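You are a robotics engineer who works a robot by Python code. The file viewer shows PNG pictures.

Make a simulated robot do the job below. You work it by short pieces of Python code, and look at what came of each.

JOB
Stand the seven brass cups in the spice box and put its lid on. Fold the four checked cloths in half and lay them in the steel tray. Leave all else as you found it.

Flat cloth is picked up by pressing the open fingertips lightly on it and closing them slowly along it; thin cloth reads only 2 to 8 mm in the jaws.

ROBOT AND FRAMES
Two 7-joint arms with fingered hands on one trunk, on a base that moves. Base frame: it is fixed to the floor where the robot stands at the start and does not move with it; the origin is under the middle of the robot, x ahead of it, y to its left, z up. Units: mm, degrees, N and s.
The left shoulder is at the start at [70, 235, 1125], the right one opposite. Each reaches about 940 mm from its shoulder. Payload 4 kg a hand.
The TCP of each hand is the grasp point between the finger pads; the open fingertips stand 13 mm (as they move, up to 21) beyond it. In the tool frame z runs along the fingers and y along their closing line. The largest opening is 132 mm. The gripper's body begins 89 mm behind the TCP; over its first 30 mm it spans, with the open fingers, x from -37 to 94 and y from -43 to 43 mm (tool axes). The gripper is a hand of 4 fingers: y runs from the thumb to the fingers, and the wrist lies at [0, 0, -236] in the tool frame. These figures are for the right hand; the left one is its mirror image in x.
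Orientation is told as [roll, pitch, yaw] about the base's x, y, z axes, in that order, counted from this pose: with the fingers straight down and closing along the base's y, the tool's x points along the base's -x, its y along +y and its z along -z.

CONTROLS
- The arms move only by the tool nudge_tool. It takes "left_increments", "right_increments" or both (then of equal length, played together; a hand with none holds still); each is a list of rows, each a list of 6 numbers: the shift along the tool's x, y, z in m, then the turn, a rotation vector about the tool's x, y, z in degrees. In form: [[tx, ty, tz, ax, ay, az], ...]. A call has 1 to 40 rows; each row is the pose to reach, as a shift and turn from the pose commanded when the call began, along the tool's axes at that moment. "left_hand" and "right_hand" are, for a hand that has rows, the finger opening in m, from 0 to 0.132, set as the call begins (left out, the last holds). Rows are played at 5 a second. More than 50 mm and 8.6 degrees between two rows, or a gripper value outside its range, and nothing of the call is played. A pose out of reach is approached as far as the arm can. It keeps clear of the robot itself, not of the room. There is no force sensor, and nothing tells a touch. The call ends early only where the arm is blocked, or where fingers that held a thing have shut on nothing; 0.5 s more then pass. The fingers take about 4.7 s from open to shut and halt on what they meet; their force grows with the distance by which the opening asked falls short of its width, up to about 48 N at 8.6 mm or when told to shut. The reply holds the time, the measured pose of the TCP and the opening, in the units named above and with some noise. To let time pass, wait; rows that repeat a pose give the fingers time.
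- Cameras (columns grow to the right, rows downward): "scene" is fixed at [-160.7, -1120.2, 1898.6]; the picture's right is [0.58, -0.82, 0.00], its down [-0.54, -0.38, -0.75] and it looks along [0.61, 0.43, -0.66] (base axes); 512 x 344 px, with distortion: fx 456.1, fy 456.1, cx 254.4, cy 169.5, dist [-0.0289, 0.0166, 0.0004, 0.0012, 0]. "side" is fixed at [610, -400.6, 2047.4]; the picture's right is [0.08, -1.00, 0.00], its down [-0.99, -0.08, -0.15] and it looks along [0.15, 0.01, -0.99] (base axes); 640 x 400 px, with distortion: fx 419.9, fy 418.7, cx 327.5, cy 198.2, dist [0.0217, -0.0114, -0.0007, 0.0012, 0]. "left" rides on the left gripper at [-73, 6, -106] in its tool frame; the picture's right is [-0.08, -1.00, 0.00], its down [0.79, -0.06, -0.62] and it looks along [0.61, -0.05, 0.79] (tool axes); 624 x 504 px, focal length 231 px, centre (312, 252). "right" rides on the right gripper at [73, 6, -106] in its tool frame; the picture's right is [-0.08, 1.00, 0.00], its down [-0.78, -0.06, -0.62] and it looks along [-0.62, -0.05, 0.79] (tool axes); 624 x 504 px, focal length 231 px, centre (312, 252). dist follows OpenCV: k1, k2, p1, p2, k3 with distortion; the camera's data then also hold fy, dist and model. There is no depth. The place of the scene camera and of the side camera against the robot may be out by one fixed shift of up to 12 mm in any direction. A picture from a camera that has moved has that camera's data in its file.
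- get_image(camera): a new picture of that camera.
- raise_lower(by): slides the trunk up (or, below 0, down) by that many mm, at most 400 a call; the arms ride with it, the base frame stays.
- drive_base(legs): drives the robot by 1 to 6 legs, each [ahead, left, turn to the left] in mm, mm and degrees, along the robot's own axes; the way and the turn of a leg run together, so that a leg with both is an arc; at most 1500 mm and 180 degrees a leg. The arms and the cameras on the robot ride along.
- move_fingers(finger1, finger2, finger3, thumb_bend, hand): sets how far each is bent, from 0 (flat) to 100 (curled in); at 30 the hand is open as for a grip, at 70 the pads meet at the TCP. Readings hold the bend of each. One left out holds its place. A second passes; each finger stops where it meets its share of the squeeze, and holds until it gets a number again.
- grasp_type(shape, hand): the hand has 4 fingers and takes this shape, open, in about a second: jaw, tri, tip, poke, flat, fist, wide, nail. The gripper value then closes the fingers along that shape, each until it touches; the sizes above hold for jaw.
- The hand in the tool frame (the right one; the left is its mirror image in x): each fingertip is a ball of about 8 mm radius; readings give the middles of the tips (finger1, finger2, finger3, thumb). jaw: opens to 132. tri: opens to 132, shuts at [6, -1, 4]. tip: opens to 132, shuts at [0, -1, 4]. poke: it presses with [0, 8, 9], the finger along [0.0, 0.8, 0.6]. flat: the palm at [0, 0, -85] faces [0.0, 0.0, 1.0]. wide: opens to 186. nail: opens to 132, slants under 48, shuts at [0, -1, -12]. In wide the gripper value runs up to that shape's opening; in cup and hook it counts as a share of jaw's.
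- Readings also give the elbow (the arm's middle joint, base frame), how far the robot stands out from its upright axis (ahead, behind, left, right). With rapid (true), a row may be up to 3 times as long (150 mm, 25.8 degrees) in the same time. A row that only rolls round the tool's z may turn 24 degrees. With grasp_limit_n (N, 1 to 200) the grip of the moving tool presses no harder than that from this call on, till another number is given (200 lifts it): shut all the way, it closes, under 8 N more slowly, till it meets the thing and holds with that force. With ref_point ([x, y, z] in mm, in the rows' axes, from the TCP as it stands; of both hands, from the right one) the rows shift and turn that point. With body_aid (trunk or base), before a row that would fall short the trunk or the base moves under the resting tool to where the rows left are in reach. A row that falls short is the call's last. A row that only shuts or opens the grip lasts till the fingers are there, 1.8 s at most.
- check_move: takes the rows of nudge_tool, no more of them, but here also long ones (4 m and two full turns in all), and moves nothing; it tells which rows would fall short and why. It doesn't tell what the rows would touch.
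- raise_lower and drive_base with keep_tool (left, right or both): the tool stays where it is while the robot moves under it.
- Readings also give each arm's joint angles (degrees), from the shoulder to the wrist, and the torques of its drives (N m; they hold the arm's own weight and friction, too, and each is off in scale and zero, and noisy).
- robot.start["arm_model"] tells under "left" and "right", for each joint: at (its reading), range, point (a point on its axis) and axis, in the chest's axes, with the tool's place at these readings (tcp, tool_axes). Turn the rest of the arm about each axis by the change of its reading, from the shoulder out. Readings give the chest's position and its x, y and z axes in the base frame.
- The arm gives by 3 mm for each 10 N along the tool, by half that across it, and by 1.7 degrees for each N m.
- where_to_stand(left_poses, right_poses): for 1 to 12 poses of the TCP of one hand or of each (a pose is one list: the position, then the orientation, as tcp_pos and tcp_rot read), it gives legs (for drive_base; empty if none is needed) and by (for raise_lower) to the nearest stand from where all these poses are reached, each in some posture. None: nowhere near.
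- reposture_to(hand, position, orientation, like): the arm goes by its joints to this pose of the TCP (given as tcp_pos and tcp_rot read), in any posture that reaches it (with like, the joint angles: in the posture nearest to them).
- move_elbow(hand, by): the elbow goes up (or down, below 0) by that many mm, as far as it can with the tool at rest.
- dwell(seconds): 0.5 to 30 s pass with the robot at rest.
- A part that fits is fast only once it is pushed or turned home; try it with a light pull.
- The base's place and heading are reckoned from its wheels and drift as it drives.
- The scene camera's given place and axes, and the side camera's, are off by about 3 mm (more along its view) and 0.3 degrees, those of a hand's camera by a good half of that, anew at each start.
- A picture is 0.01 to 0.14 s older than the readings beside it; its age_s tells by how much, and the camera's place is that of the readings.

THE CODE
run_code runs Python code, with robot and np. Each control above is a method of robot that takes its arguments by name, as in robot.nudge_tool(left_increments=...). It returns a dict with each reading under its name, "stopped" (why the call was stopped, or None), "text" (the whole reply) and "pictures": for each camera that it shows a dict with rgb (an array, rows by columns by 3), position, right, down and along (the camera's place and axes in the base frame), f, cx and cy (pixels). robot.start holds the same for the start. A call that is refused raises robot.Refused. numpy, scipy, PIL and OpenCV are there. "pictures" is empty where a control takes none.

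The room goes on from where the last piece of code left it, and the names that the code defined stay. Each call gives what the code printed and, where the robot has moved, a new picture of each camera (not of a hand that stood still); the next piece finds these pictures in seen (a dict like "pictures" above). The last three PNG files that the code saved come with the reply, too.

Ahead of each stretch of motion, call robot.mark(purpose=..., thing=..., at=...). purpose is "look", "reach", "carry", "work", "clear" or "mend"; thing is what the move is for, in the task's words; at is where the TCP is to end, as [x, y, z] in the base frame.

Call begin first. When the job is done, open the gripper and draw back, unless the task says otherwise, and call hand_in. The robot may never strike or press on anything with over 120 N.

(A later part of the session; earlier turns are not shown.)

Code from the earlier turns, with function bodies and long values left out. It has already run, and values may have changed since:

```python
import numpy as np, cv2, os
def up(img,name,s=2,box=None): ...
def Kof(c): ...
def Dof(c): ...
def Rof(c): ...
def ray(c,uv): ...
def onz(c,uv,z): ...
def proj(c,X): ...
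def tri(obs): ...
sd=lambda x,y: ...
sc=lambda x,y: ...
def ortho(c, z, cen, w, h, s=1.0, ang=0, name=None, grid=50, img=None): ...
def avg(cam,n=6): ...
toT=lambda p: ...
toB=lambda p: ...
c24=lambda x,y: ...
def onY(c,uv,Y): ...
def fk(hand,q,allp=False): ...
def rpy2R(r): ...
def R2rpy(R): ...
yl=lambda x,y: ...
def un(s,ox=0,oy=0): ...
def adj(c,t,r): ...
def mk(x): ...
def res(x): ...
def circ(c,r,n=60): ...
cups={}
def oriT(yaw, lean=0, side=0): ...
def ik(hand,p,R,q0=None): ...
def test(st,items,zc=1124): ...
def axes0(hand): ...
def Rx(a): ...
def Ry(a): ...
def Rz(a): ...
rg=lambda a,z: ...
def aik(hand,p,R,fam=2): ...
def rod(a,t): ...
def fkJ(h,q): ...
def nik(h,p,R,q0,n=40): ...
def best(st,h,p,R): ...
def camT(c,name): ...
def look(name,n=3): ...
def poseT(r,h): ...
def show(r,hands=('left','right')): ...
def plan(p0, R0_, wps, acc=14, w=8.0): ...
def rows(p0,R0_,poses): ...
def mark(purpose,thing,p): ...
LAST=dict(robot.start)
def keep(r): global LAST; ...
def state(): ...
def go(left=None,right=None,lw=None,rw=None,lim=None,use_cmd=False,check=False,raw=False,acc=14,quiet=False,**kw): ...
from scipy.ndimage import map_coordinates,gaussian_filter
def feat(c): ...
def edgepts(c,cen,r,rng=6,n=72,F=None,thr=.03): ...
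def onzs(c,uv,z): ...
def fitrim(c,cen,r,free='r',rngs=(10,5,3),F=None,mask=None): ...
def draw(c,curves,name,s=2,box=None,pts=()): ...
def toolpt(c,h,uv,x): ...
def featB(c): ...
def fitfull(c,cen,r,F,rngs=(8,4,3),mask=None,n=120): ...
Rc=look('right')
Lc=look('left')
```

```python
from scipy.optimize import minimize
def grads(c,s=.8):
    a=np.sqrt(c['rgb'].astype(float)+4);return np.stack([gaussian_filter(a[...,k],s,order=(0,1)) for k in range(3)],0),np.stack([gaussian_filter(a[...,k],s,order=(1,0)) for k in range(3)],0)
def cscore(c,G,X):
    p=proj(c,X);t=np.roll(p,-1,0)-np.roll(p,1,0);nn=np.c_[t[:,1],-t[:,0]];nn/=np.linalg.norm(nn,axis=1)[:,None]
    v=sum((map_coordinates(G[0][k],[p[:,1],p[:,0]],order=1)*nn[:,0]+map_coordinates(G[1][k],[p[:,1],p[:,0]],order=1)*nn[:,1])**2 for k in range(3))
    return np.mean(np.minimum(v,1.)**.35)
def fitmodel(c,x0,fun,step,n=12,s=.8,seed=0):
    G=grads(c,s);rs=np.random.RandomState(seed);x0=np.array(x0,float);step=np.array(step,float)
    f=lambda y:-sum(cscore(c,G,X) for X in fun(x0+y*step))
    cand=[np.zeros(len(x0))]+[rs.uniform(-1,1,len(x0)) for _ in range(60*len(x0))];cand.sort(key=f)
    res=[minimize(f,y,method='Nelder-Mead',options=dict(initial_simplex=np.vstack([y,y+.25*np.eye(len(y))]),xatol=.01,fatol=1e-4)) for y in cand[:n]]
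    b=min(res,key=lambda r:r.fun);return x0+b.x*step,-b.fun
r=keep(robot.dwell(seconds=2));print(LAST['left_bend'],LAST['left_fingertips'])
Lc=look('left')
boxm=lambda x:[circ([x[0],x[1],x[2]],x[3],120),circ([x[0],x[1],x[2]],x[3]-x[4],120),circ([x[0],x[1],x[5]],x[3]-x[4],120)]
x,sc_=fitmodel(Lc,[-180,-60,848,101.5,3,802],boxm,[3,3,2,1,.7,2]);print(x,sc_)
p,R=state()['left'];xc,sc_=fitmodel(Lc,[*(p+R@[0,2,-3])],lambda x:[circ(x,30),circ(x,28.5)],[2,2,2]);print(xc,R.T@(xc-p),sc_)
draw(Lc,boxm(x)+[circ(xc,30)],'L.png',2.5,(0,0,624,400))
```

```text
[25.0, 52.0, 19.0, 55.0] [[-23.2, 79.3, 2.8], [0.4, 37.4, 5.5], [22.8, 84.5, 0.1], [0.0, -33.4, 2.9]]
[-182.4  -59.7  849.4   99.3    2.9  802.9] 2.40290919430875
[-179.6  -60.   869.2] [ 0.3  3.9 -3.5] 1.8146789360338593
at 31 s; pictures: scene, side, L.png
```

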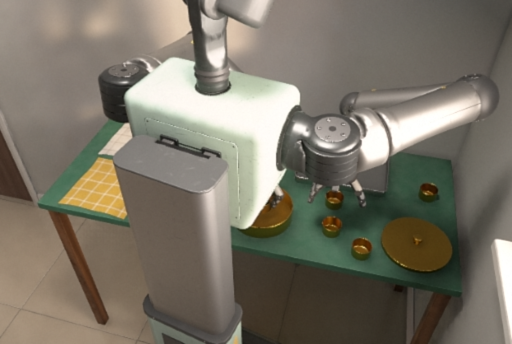

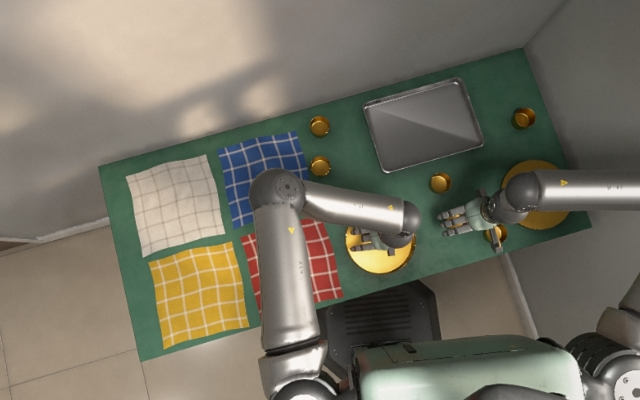

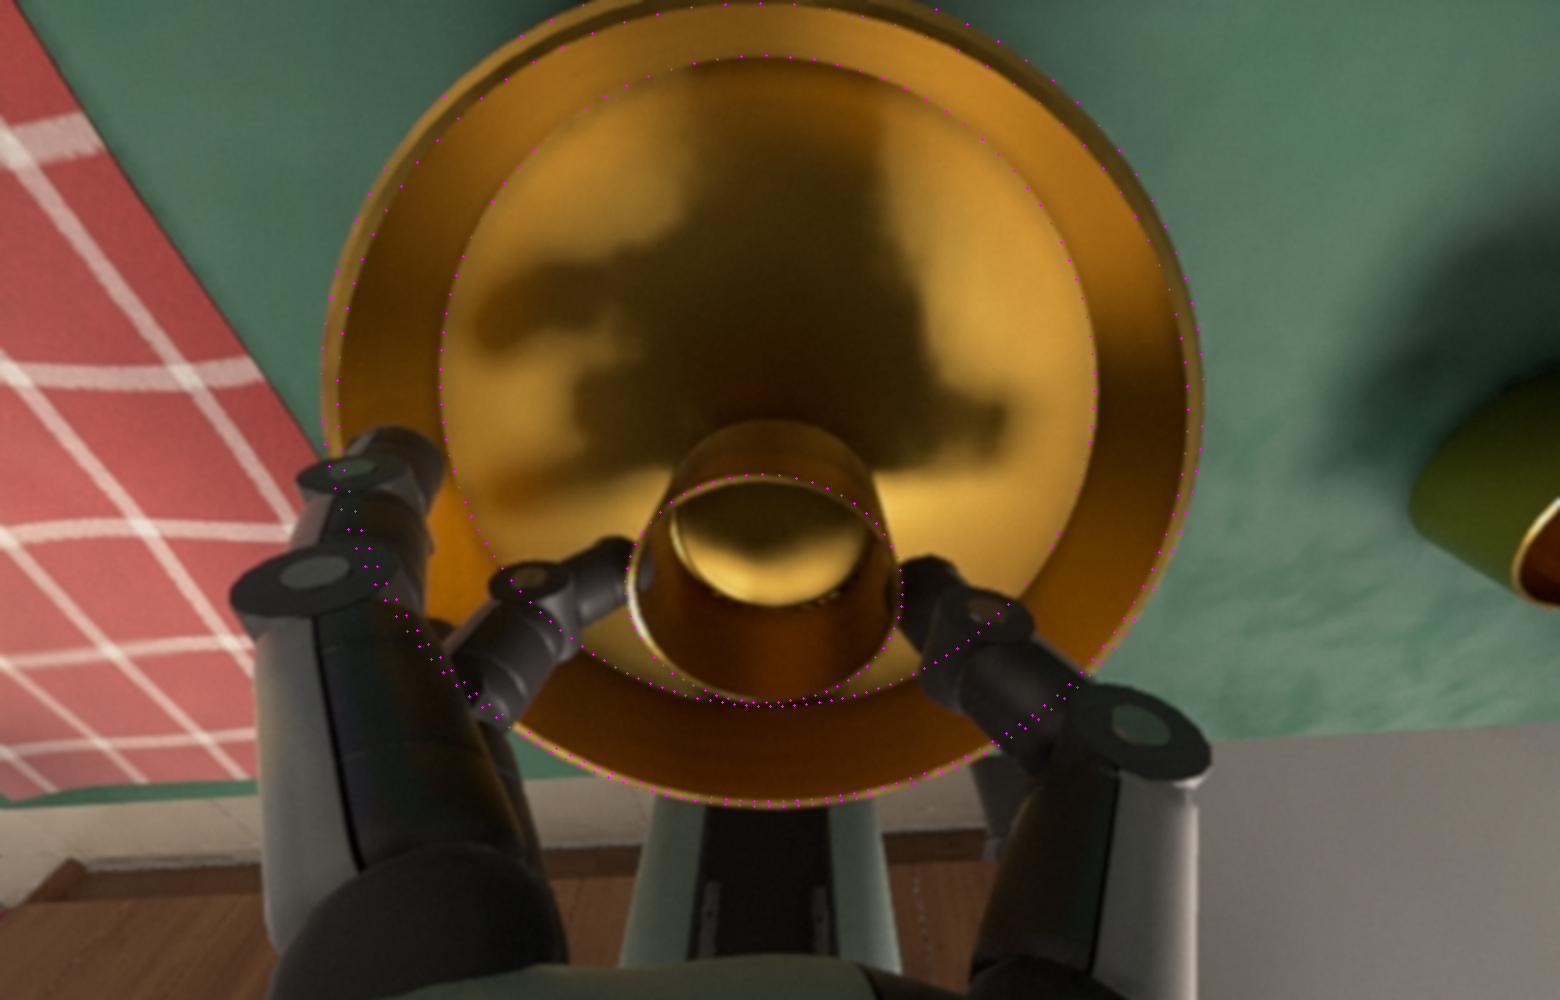

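```python
mark('carry','brass cup',[-183.7,-64.5,835.5])
r=go(left=[([-183.7,-64.5,858],oriT(-10),10,6),([-183.7,-64.5,835.5],oriT(-10),8)]);print(LAST['left_bend'],LAST['left_fingertips'],LAST['left_joint torques'])
Lc=look('left')
boxf=lambda x:[circ([x[0],x[1],x[2]+47],101,120),circ([x[0],x[1],x[2]+47],98,120),circ([x[0],x[1],x[2]],98,120)]
x,sc_=fitmodel(Lc,[-183.5,-59.5,800],boxf,[3,3,3],n=4);print(x,sc_)
p,R=state()['left'];xc,sc_=fitmodel(Lc,[*(p+R@[0,3.9,-3.5])],lambda x:[circ(x,30),circ(x,28.5)],[2,2,2],n=4);print(xc,R.T@(xc-p),sc_)
draw(Lc,boxf(x)+[circ(xc,30)],'L.png',2.5,(0,0,624,400))
```

```text
rows 5
t 32.8 stopped None chest [351.8, -628.2, 1360.3]
left [-184.   -64.   836.5] [  0.1  -0.3 -10. ] w 99.3 q [  81.    6. -123.  108.  -60.  -18.  -81.] el [ -72.  154. 1291.]
[25.0, 52.0, 19.0, 55.0] [[-23.2, 79.3, 2.8], [0.4, 37.4, 5.5], [22.8, 84.5, 0.1], [0.0, -33.4, 2.9]] [14.47, -1.7, 6.18, 2.94, -0.38, 0.01, -0.02]
[-183.6  -59.5  800.7] 2.079088036407752
[-182.6  -60.5  841.1] [-0.7  3.7 -4.6] 1.8249926895318573
at 33 s; pictures: scene, left, side, L.png
```

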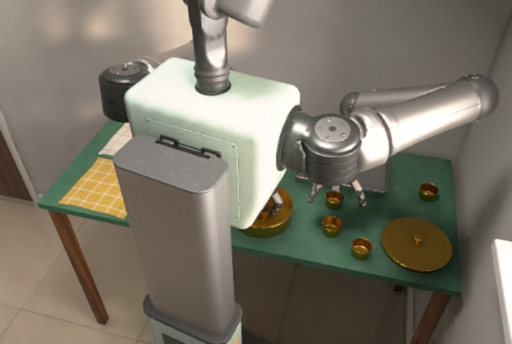

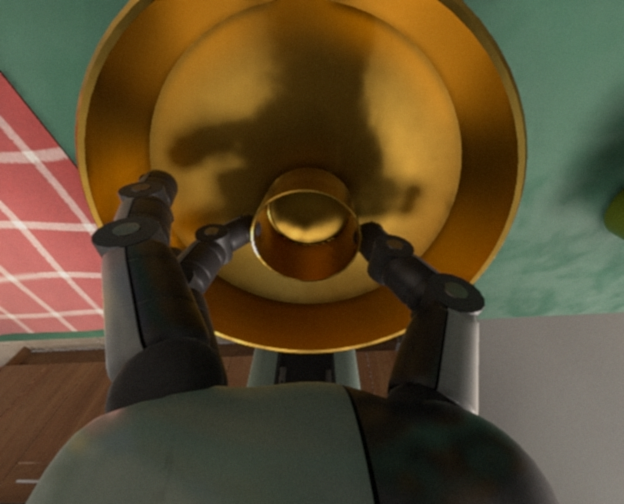

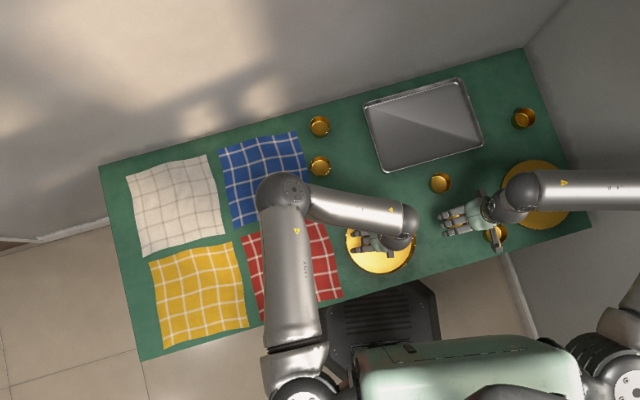

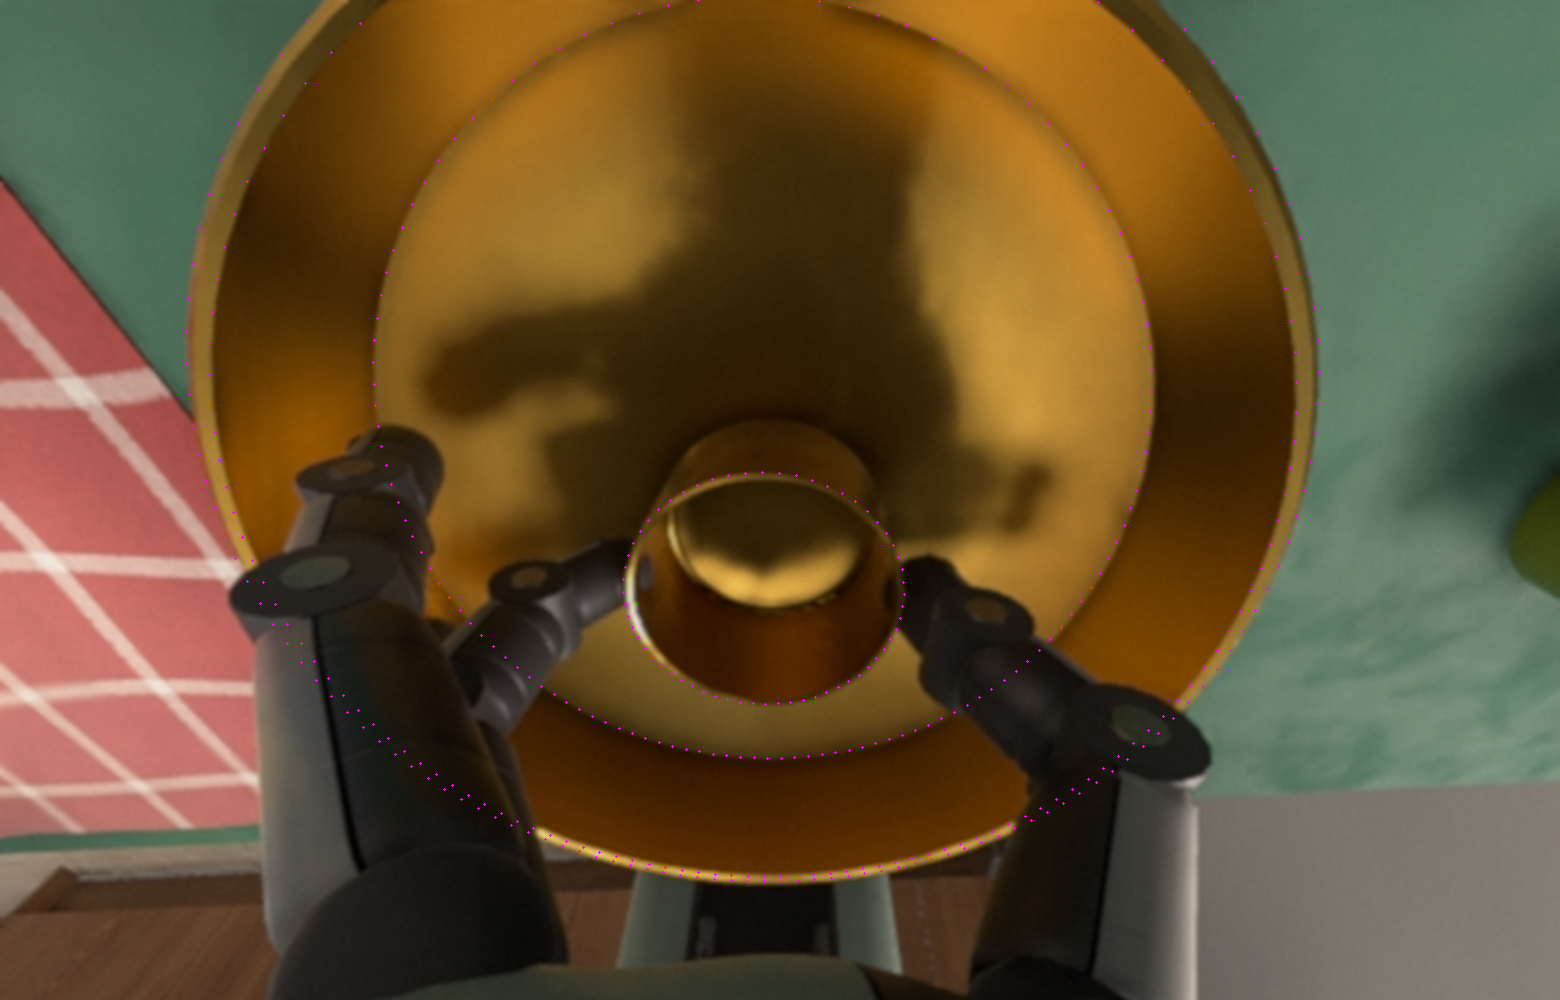

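```python
mark('clear','brass cup',[-183.7,-64.5,880])
r=keep(robot.move_fingers(finger2=45,thumb_bend=48,hand='left'));print(LAST['left_bend'],LAST['left_fingertips'])
Lc=look('left');up(Lc['rgb'],'L.png',2.5,(0,0,624,400))
```

```text
[31.0, 45.0, 25.0, 43.0] [[-22.9, 72.9, 4.0], [0.7, 49.3, 6.2], [23.4, 78.7, 2.3], [-0.7, -44.4, 2.8]]
at 34 s; pictures: scene, left, side, L.png
```

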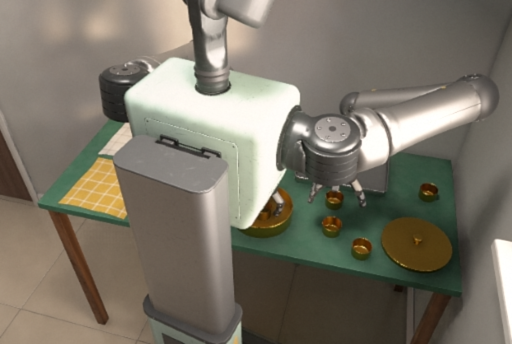

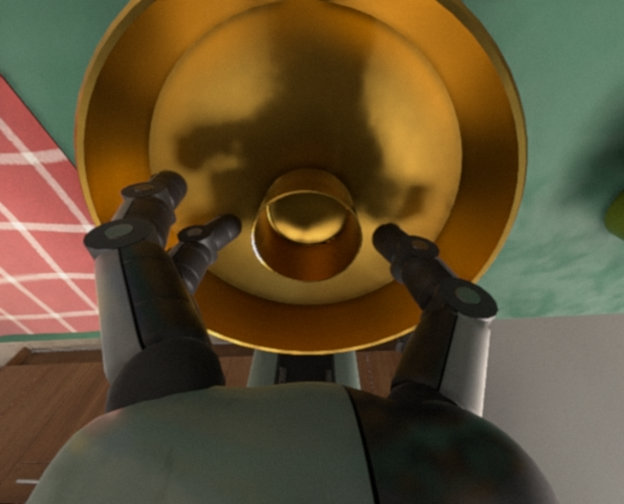

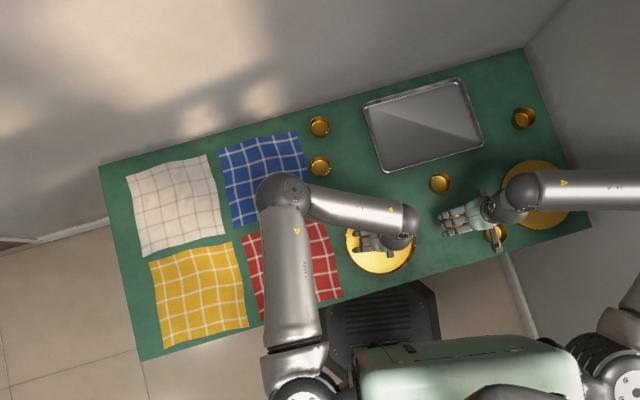

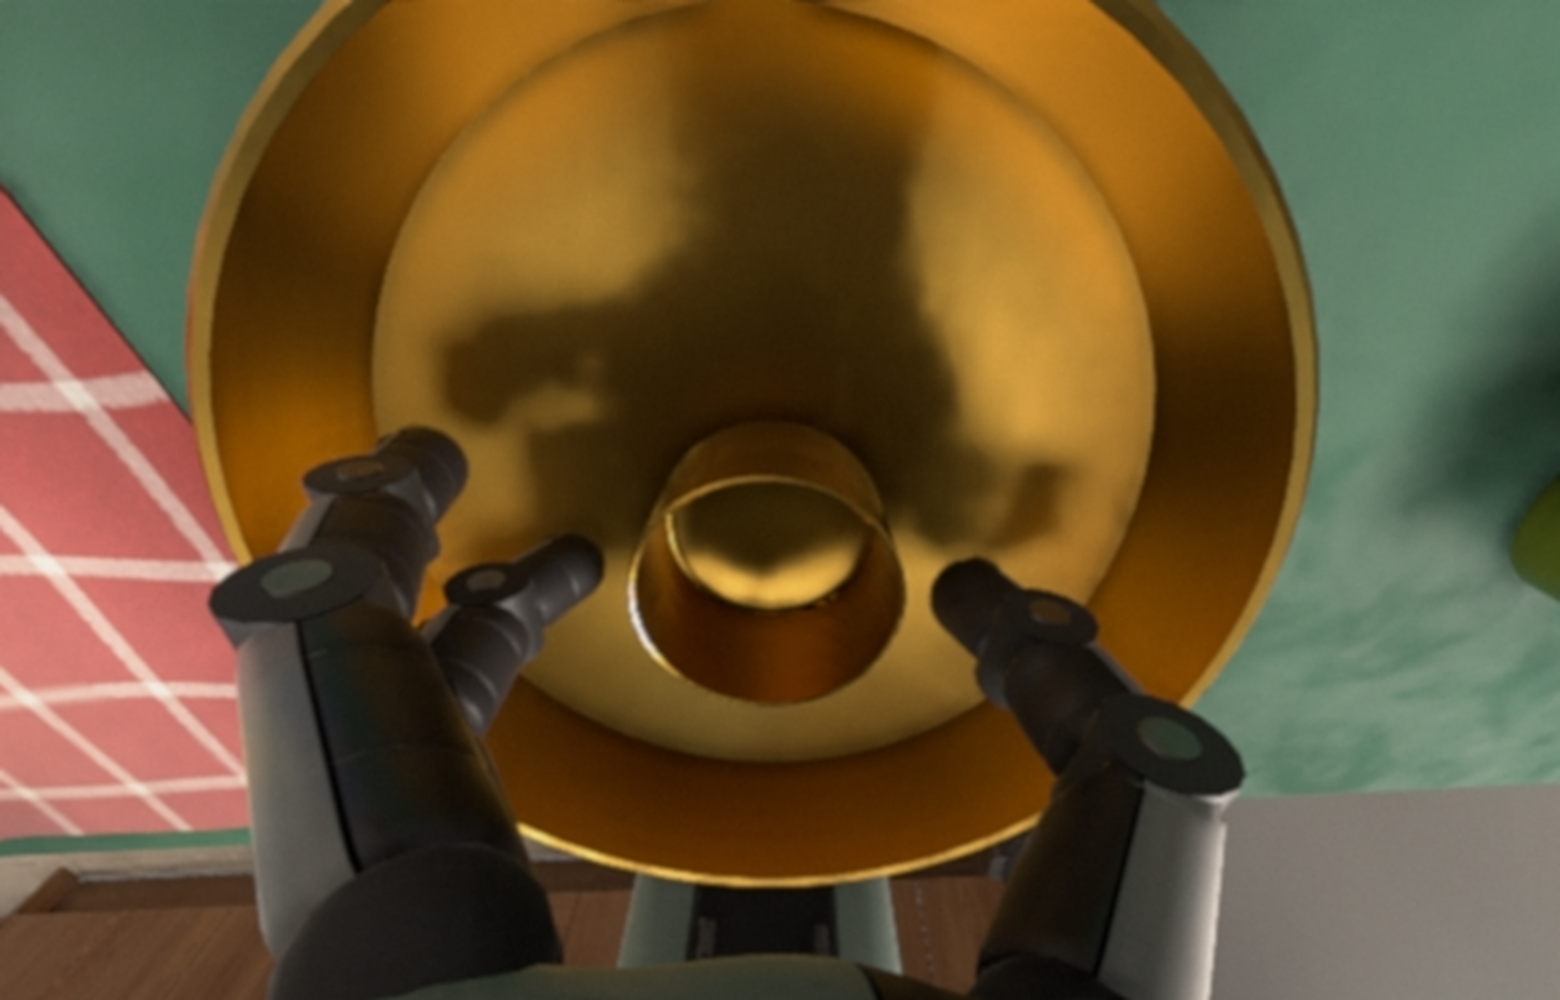

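```python
p,R=state()['left'];pB=cups['B']+[-4,-12.5,0]
mark('reach','brass cup',[*pB[:2],834])
r=go(left=[([*p[:2],882],None,25,22),([*pB[:2],872],oriT(25),40)]);print(LAST['left_bend'],LAST['left_fingertips'])
Lc=look('left');cen,r_,E,e=fitrim(Lc,pB,30.1,'z');print(cen,r_,e);print(fitrim(Lc,[*cen[:2],835.5],30.1,'r')[:2]);draw(Lc,[circ(cen,r_)],'L.png',2,None,[E])
```

```text
rows 12
t 36.9 stopped None chest [352.6, -627.3, 1360.6]
left [ 74.3  43.8 871. ] [ 0.   0.3 24.8] w 94.4 q [  87.   22. -120.   77.  -59.    4.  -88.] el [ -66.  249. 1328.]
[36.0, 45.0, 36.0, 46.0] [[-23.3, 63.6, 5.7], [0.7, 49.3, 6.2], [23.2, 63.8, 4.3], [-0.2, -43.0, 2.4]]
[ 75.5  44.  834.9] 30.1 0.42098934916432285
(array([ 75.8,  44.2, 835.5]), np.float64(29.958969321485387))
at 37 s; pictures: scene, left, side, L.png
```

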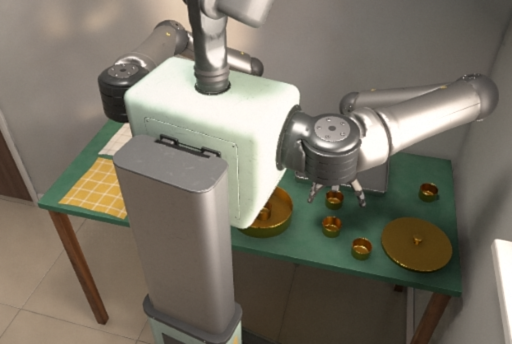

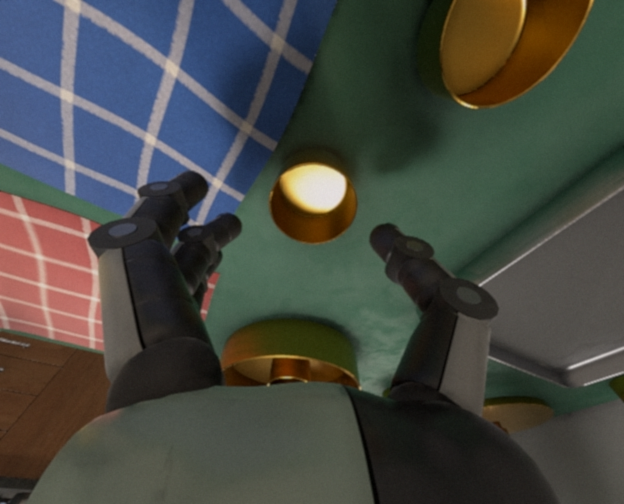

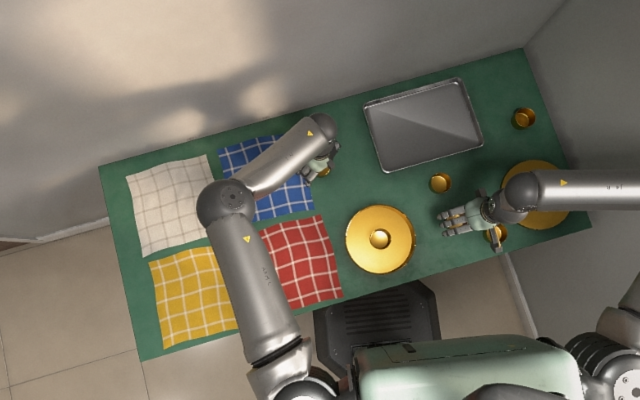

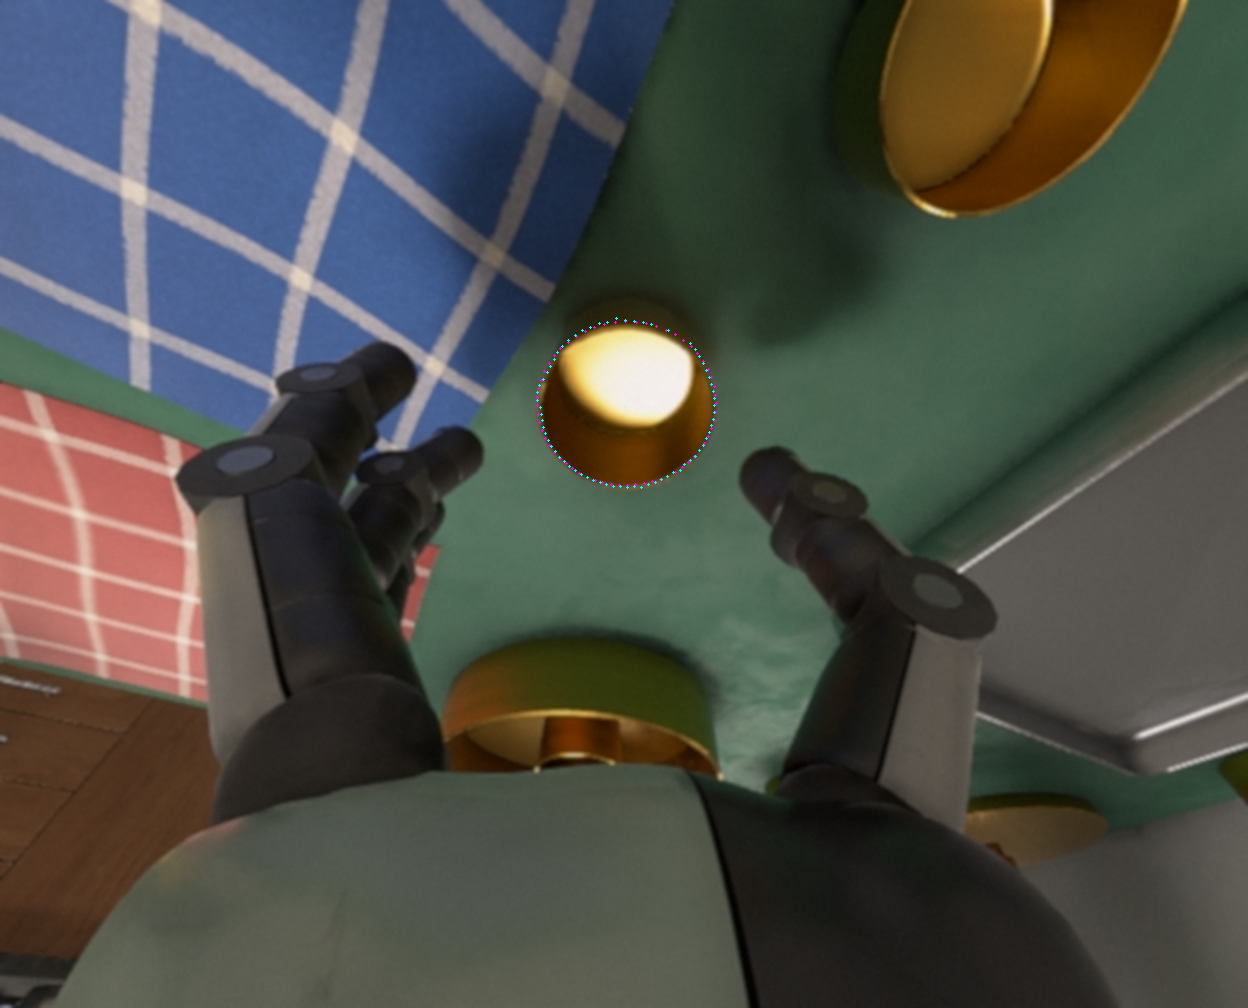

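```python
def oc(yaw,lean=0,lyaw=None):
    # cup-holding orientation: lean about the pinch axis, finger side 2 degrees up
    return Rz(np.radians(yaw))@oriT(0,lean)@Rx(np.radians(-2))
r=go(left=[([75.6,44.1,833.6],oc(25),16)],lw=72,lim=6);print(LAST['left_shape'],LAST['left_bend'],LAST['left_fingertips'])
Lc=look('left');cen,r_,E,e=fitrim(Lc,cen,30.1,'z');p,R=state()['left'];print(cen,'in tool',R.T@(cen-p))
draw(Lc,[circ(cen,r_)],'L.png',2,None,[E])
```

```text
rows 4
t 38.2 stopped None chest [352.6, -627.4, 1360.7]
left [ 75.8  44.1 833. ] [ 1.8 -0.3 24.9] w 73.9 q [  83.   18. -121.   70.  -58.    4.  -90.] el [ -67.  227. 1303.]
tip [3.0, 49.0, 2.0, 47.0] [[-22.6, 100.1, -11.7], [0.0, 41.6, 5.2], [23.8, 100.3, -10.5], [0.4, -47.5, 3.7]]
[ 74.8  43.9 834.9] in tool [ 0.9  0.3 -1.9]
at 38 s; pictures: scene, left, side, L.png
```

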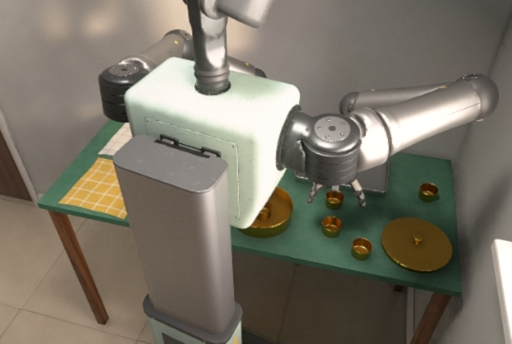

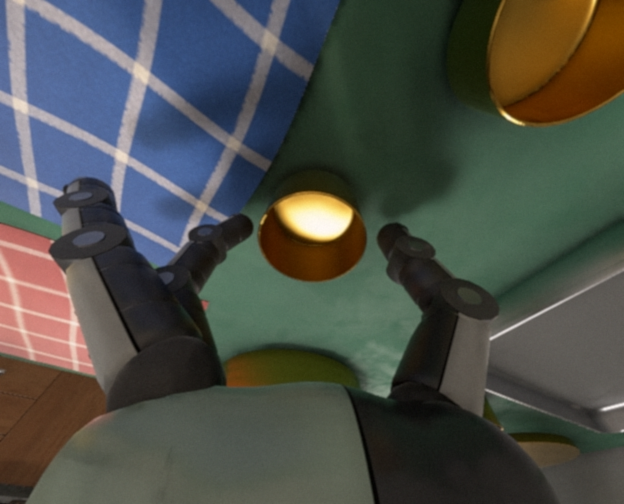

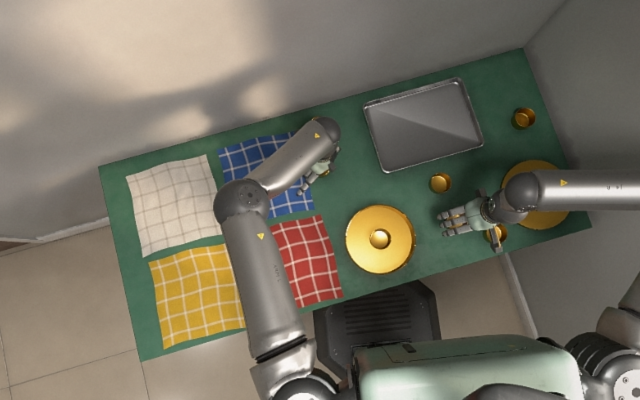

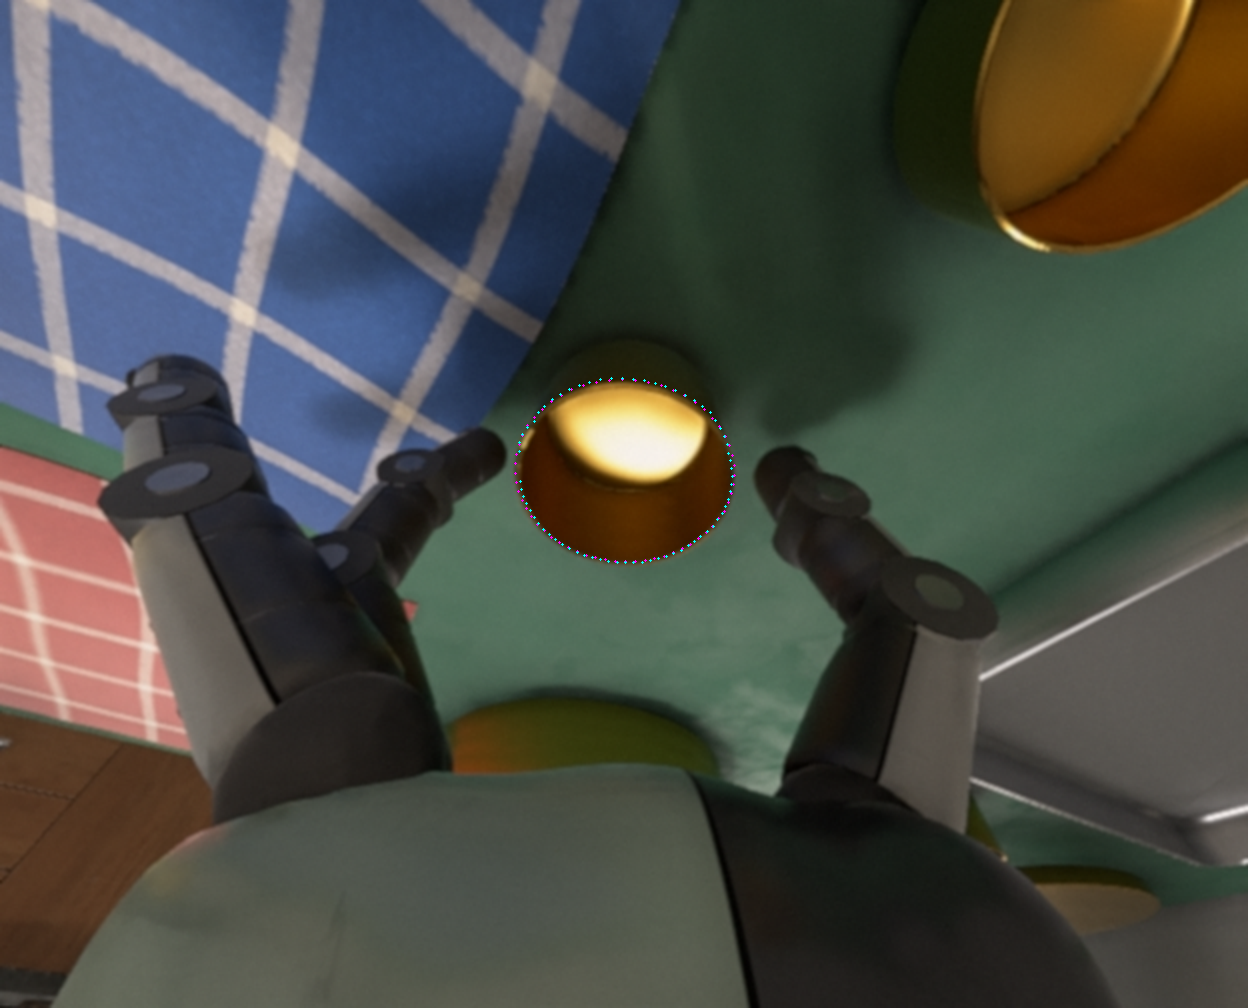

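```python
def grip(h,w,lim=None,n=1):
    a={h+'_increments':[[0]*6]*n,h+'_hand':w/1000}
    if lim: a['grasp_limit_n']=lim
    r=keep(robot.nudge_tool(**a));print('grip t',LAST['time_s'],LAST['stopped'],LAST[h+'_gripper_width'],LAST[h+'_bend'],LAST[h+'_fingertips']);return r
def slot(b,a,rr=66.3): return np.array([b[0]+rr*np.cos(np.radians(a)),b[1]+rr*np.sin(np.radians(a))])
def cupfit(c,x0,step=2): return fitmodel(c,x0,lambda x:[circ(x,30),circ(x,28.5)],[step]*3,n=3)[0]
bL=np.array([-183.6,-59.5,800.7])
r=grip('left',54,6)
if 52<LAST['left_gripper_width']<62:
    p,R=state()['left'];t=slot(bL,60,65)
    mark('carry','brass cup',[*t,837])
    r=go(left=[([*p[:2],895],None,25,30),([*t,893],oc(52),40,8),([*t,885],None,20)]);print(LAST['left_bend'],LAST['left_fingertips'])
    Lc=look('left');p,R=state()['left'];x,sc_=fitmodel(Lc,bL,boxf,[3,3,3],n=4);print('box',x,sc_)
    xc=cupfit(Lc,p+R@[0,0,-2]);print('cup',xc,R.T@(xc-p));x1=cupfit(Lc,[*bL[:2],840]);print('mid',x1)
    draw(Lc,boxf(x)+[circ(xc,30),circ(x1,30)],'L.png',2.5,(0,0,624,400))
```

```text
grip t 39.7 None 53.8 [10.0, 55.0, 11.0, 53.0] [[-23.2, 94.6, -5.2], [-0.2, 33.4, 5.3], [23.3, 91.9, -3.6], [0.0, -38.0, 3.1]]
rows 11
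t 42.4 stopped None chest [352.3, -627.9, 1359.7]
left [-151.2   -3.7  886.4] [ 2.4  0.2 51.9] w 55.1 q [  83.   21. -114.  115.  -70.  -15.  -25.] el [ -67.  241. 1306.]
[5.0, 54.0, 5.0, 53.0] [[-22.5, 98.2, -8.0], [0.1, 33.9, 5.4], [23.0, 99.2, -8.5], [-0.1, -38.1, 4.0]]
box [-182.1  -60.8  799.4] 2.2277052370175183
cup [-150.5   -5.4  889.4] [ 0.9 -1.4 -3.1]
mid [-181.3  -60.5  840.1]
at 42 s; pictures: scene, left, side, L.png
```

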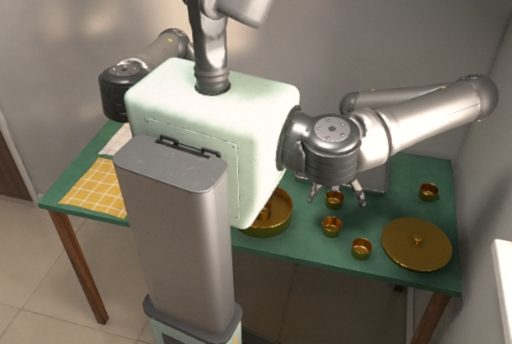

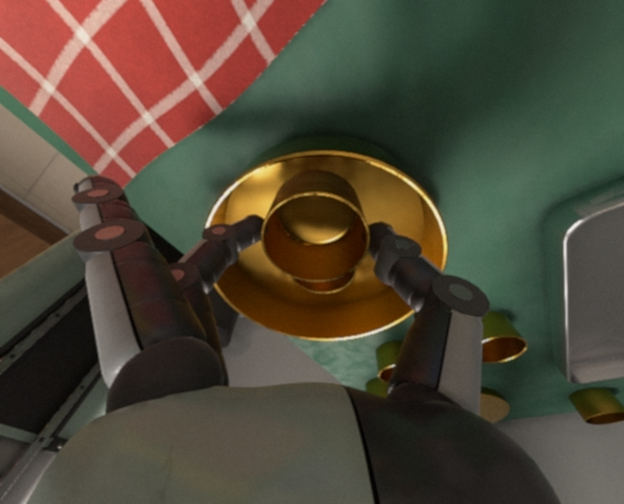

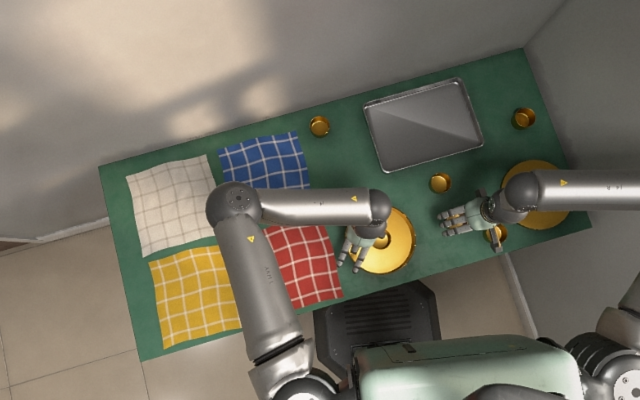

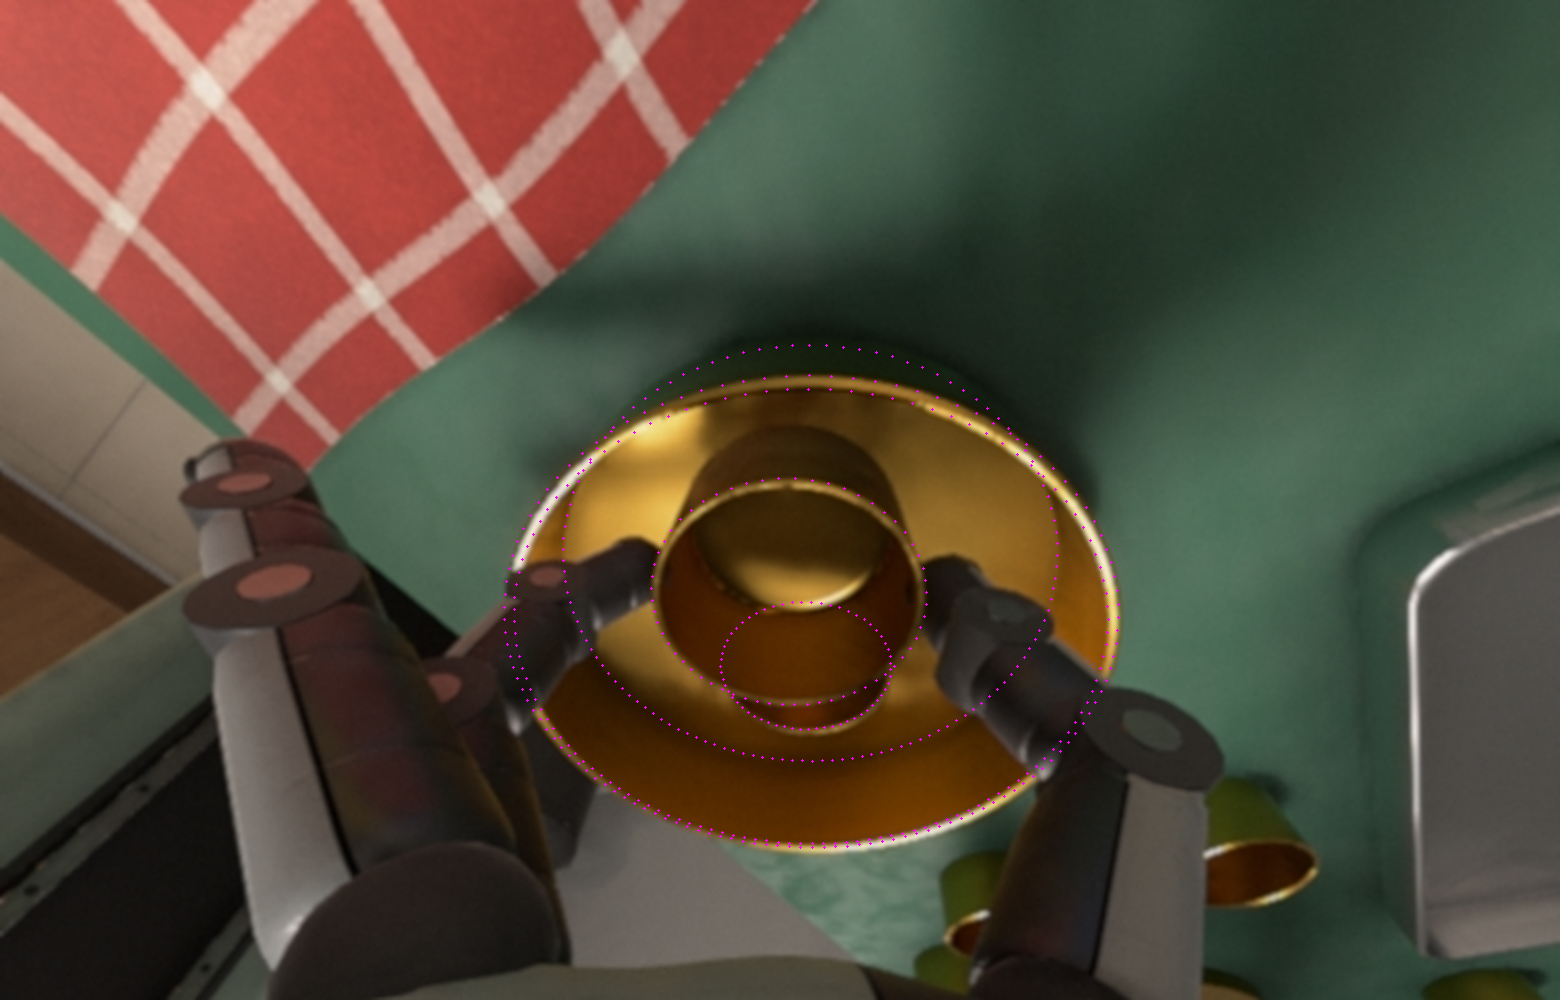

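```python
def setdown(h,box,a,xc,R_,rr=66.3,zf=None):
    p,R=state()[h];off=R_@R.T@(xc-p);z=(box[2] if zf is None else zf)+40.4-off[2]-.6
    t1=slot(box,a,rr-1.3)-off[:2];t2=slot(box,a,rr)-off[:2]
    r=go(**{h:[([*t1,max(z+44,p[2]-6)],R_,12,4),([*t1,z+14],R_,16,6),([*t2,z],R_,8)]});print('target',t2,z,LAST[h+'_joint torques'],LAST[h+'_fingertips'])
    c=look(h);p,R=state()[h];x,sc_=fitmodel(c,box,boxf,[2,2,2],n=3);x2=cupfit(c,p+off,1.5);d=x2-x
    print('box',x,'cup',x2,'in tool',R.T@(x2-p),'r %.1f a %.1f dz %.1f'%(np.hypot(*d[:2]),np.degrees(np.arctan2(d[1],d[0])),d[2]))
    draw(c,boxf(x)+[circ(x2,30)],'L.png',2.5,(0,0,624,400));return x,x2
x,x2=setdown('left',x,60,xc,oc(52),zf=799.9)
```

```text
rows 6
t 44.1 stopped None chest [352.1, -627.9, 1359.7]
left [-149.1   -2.   836.9] [ 1.6 -0.3 52. ] w 54.1 q [  78.   20. -117.  109.  -65.  -20.  -30.] el [ -75.  237. 1274.]
target [-149.7   -1.7] 836.7015435695255 [14.66, -1.49, 6.45, 3.71, -0.34, 0.04, 0.08] [[-22.7, 96.4, -7.2], [-0.2, 33.9, 4.8], [23.3, 93.9, -5.5], [0.0, -38.3, 3.6]]
box [-182.4  -61.2  799.6] cup [-148.4   -4.2  840.3] in tool [ 1.3 -1.8 -3.5] r 66.4 a 59.1 dz 40.7
at 44 s; pictures: scene, left, side, L.png
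```

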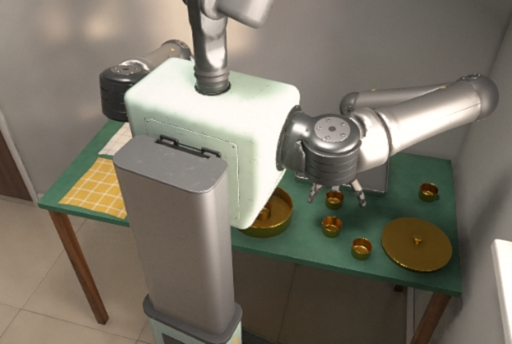

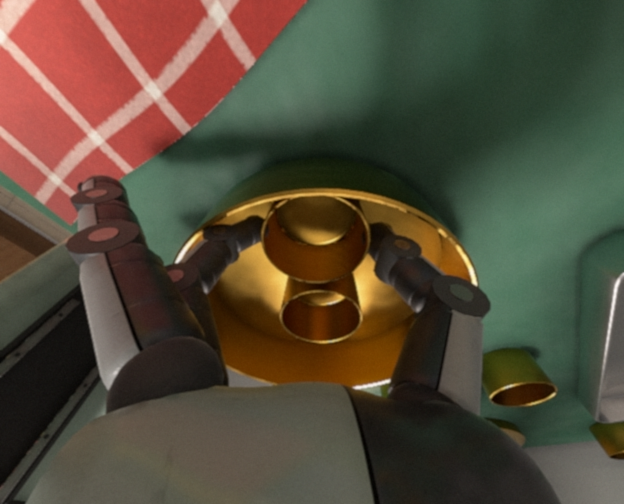

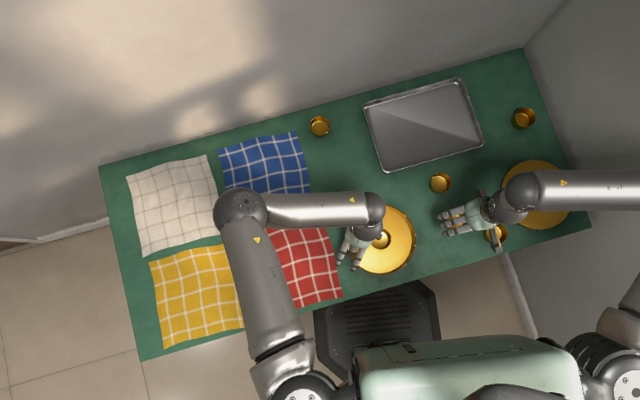

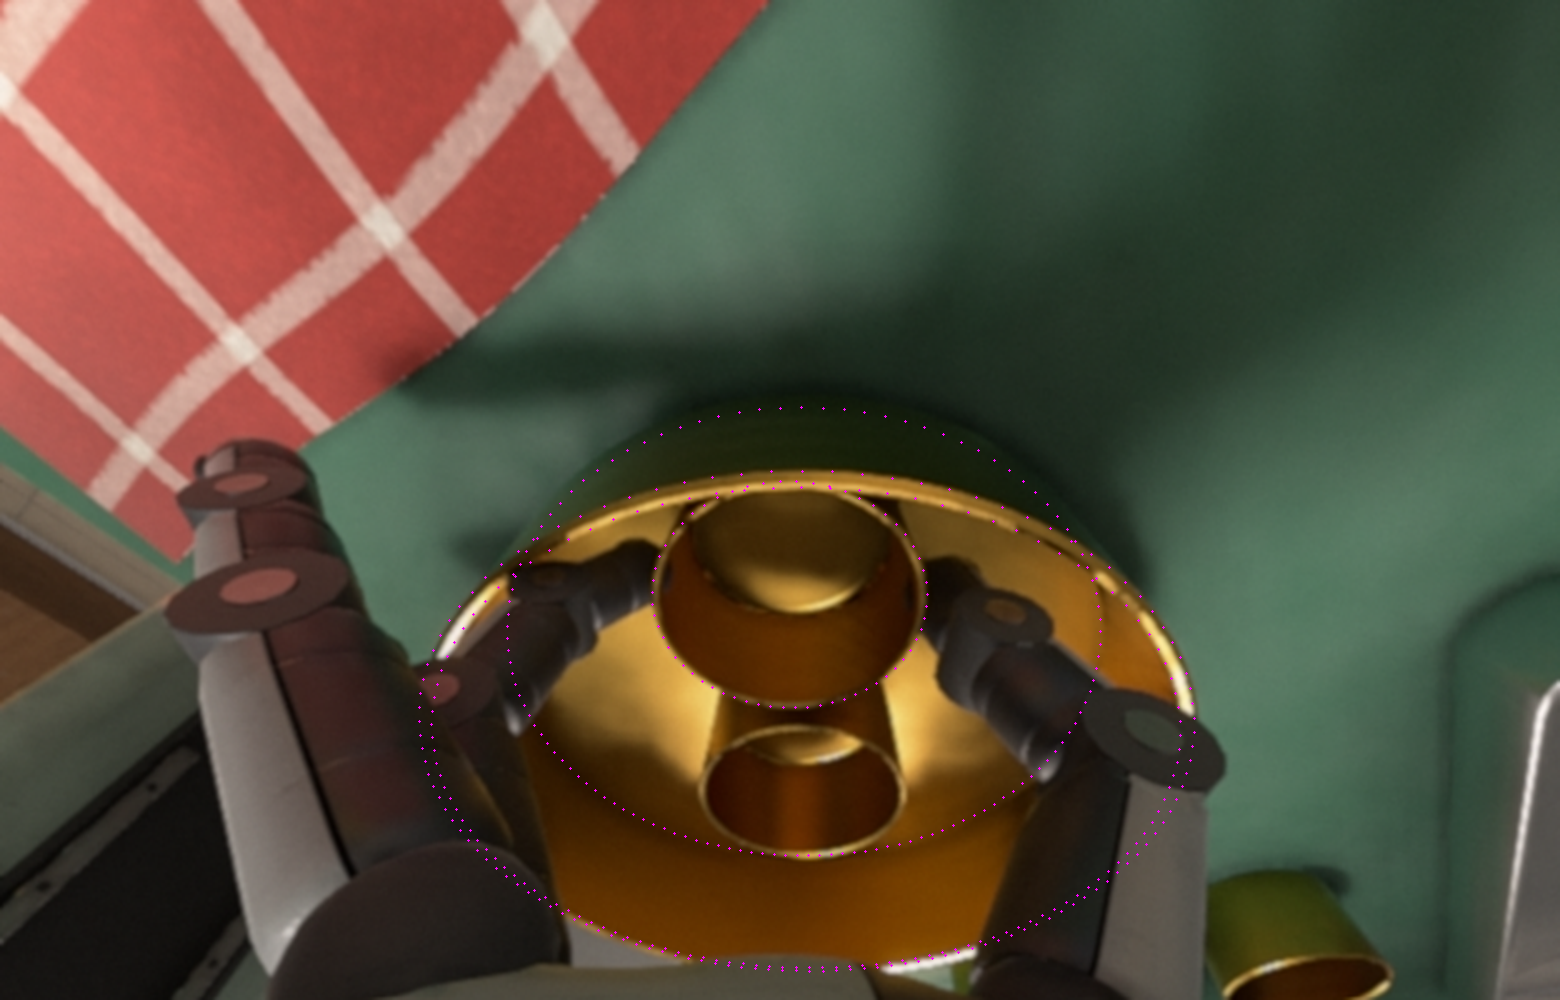

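```python
placed=[59.1]
mark('clear','brass cup',[*state()['left'][0][:2],875])
r=grip('left',66)
p,R=state()['left'];pA=cups['A']+[-3.5,-12.5,0]
STn=(-522,-17,-10.35,1360)
for ln in(0,4,8,12):
    print(ln,best(STn,'left',[*pA[:2],833],oc(-8,ln)))
    go(left=[([*p[:2],880],None,25,22),([*pA[:2],872],oc(-8,ln),40),([*pA[:2],833],None,15)],check=True)
```

```text
grip t 45.4 None 64.0 [8.0, 51.0, 10.0, 50.0] [[-22.7, 96.4, -7.2], [0.0, 39.6, 5.6], [23.3, 93.9, -5.5], [-0.9, -43.2, 2.8]]
0 (-150.8, array([  75.,   -9., -147.,   16.,  -32.,   55., -110.]), array([-108.,   78., 1249.]))
16 left hand would fall short: row 13, 14, 15, 16 (row 13: joint 3 at its end (1 is at the shoulder); short by 5.0 mm and 1.0 degrees; another posture of the arm reaches the last pose; with body_aid the robot looks for a place from which the rows are in reach)
left fingertips at the last pose, as now bent (base frame): [[1008.0, -254.0, 842.0], [997.0, -313.0, 828.0], [963.0, -265.0, 841.0], [1015.0, -394.0, 827.0]]
4 (-18.8, array([  74.,   -7., -147.,   17.,  -46.,   40., -125.]), array([-108.,   86., 1242.]))
16 every row is in reach
left fingertips at the last pose, as now bent (base frame): [[1007.0, -254.0, 843.0], [998.0, -313.0, 828.0], [963.0, -266.0, 839.0], [1016.0, -394.0, 827.0]]
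8 (5.8, array([  75.,   -1., -125.,   26.,  -55.,   16., -139.]), array([ -93.,  115., 1256.]))
16 every row is in reach
left fingertips at the last pose, as now bent (base frame): [[1006.0, -254.0, 845.0], [998.0, -313.0, 828.0], [962.0, -266.0, 838.0], [1016.0, -394.0, 827.0]]
12 (19.0, array([  77.,    6., -118.,   39.,  -53.,    3., -137.]), array([ -82.,  154., 1266.]))
16 every row is in reach
left fingertips at the last pose, as now bent (base frame): [[1005.0, -254.0, 846.0], [998.0, -313.0, 828.0], [962.0, -266.0, 836.0], [1016.0, -394.0, 827.0]]
at 46 s; pictures: scene, left, side
```

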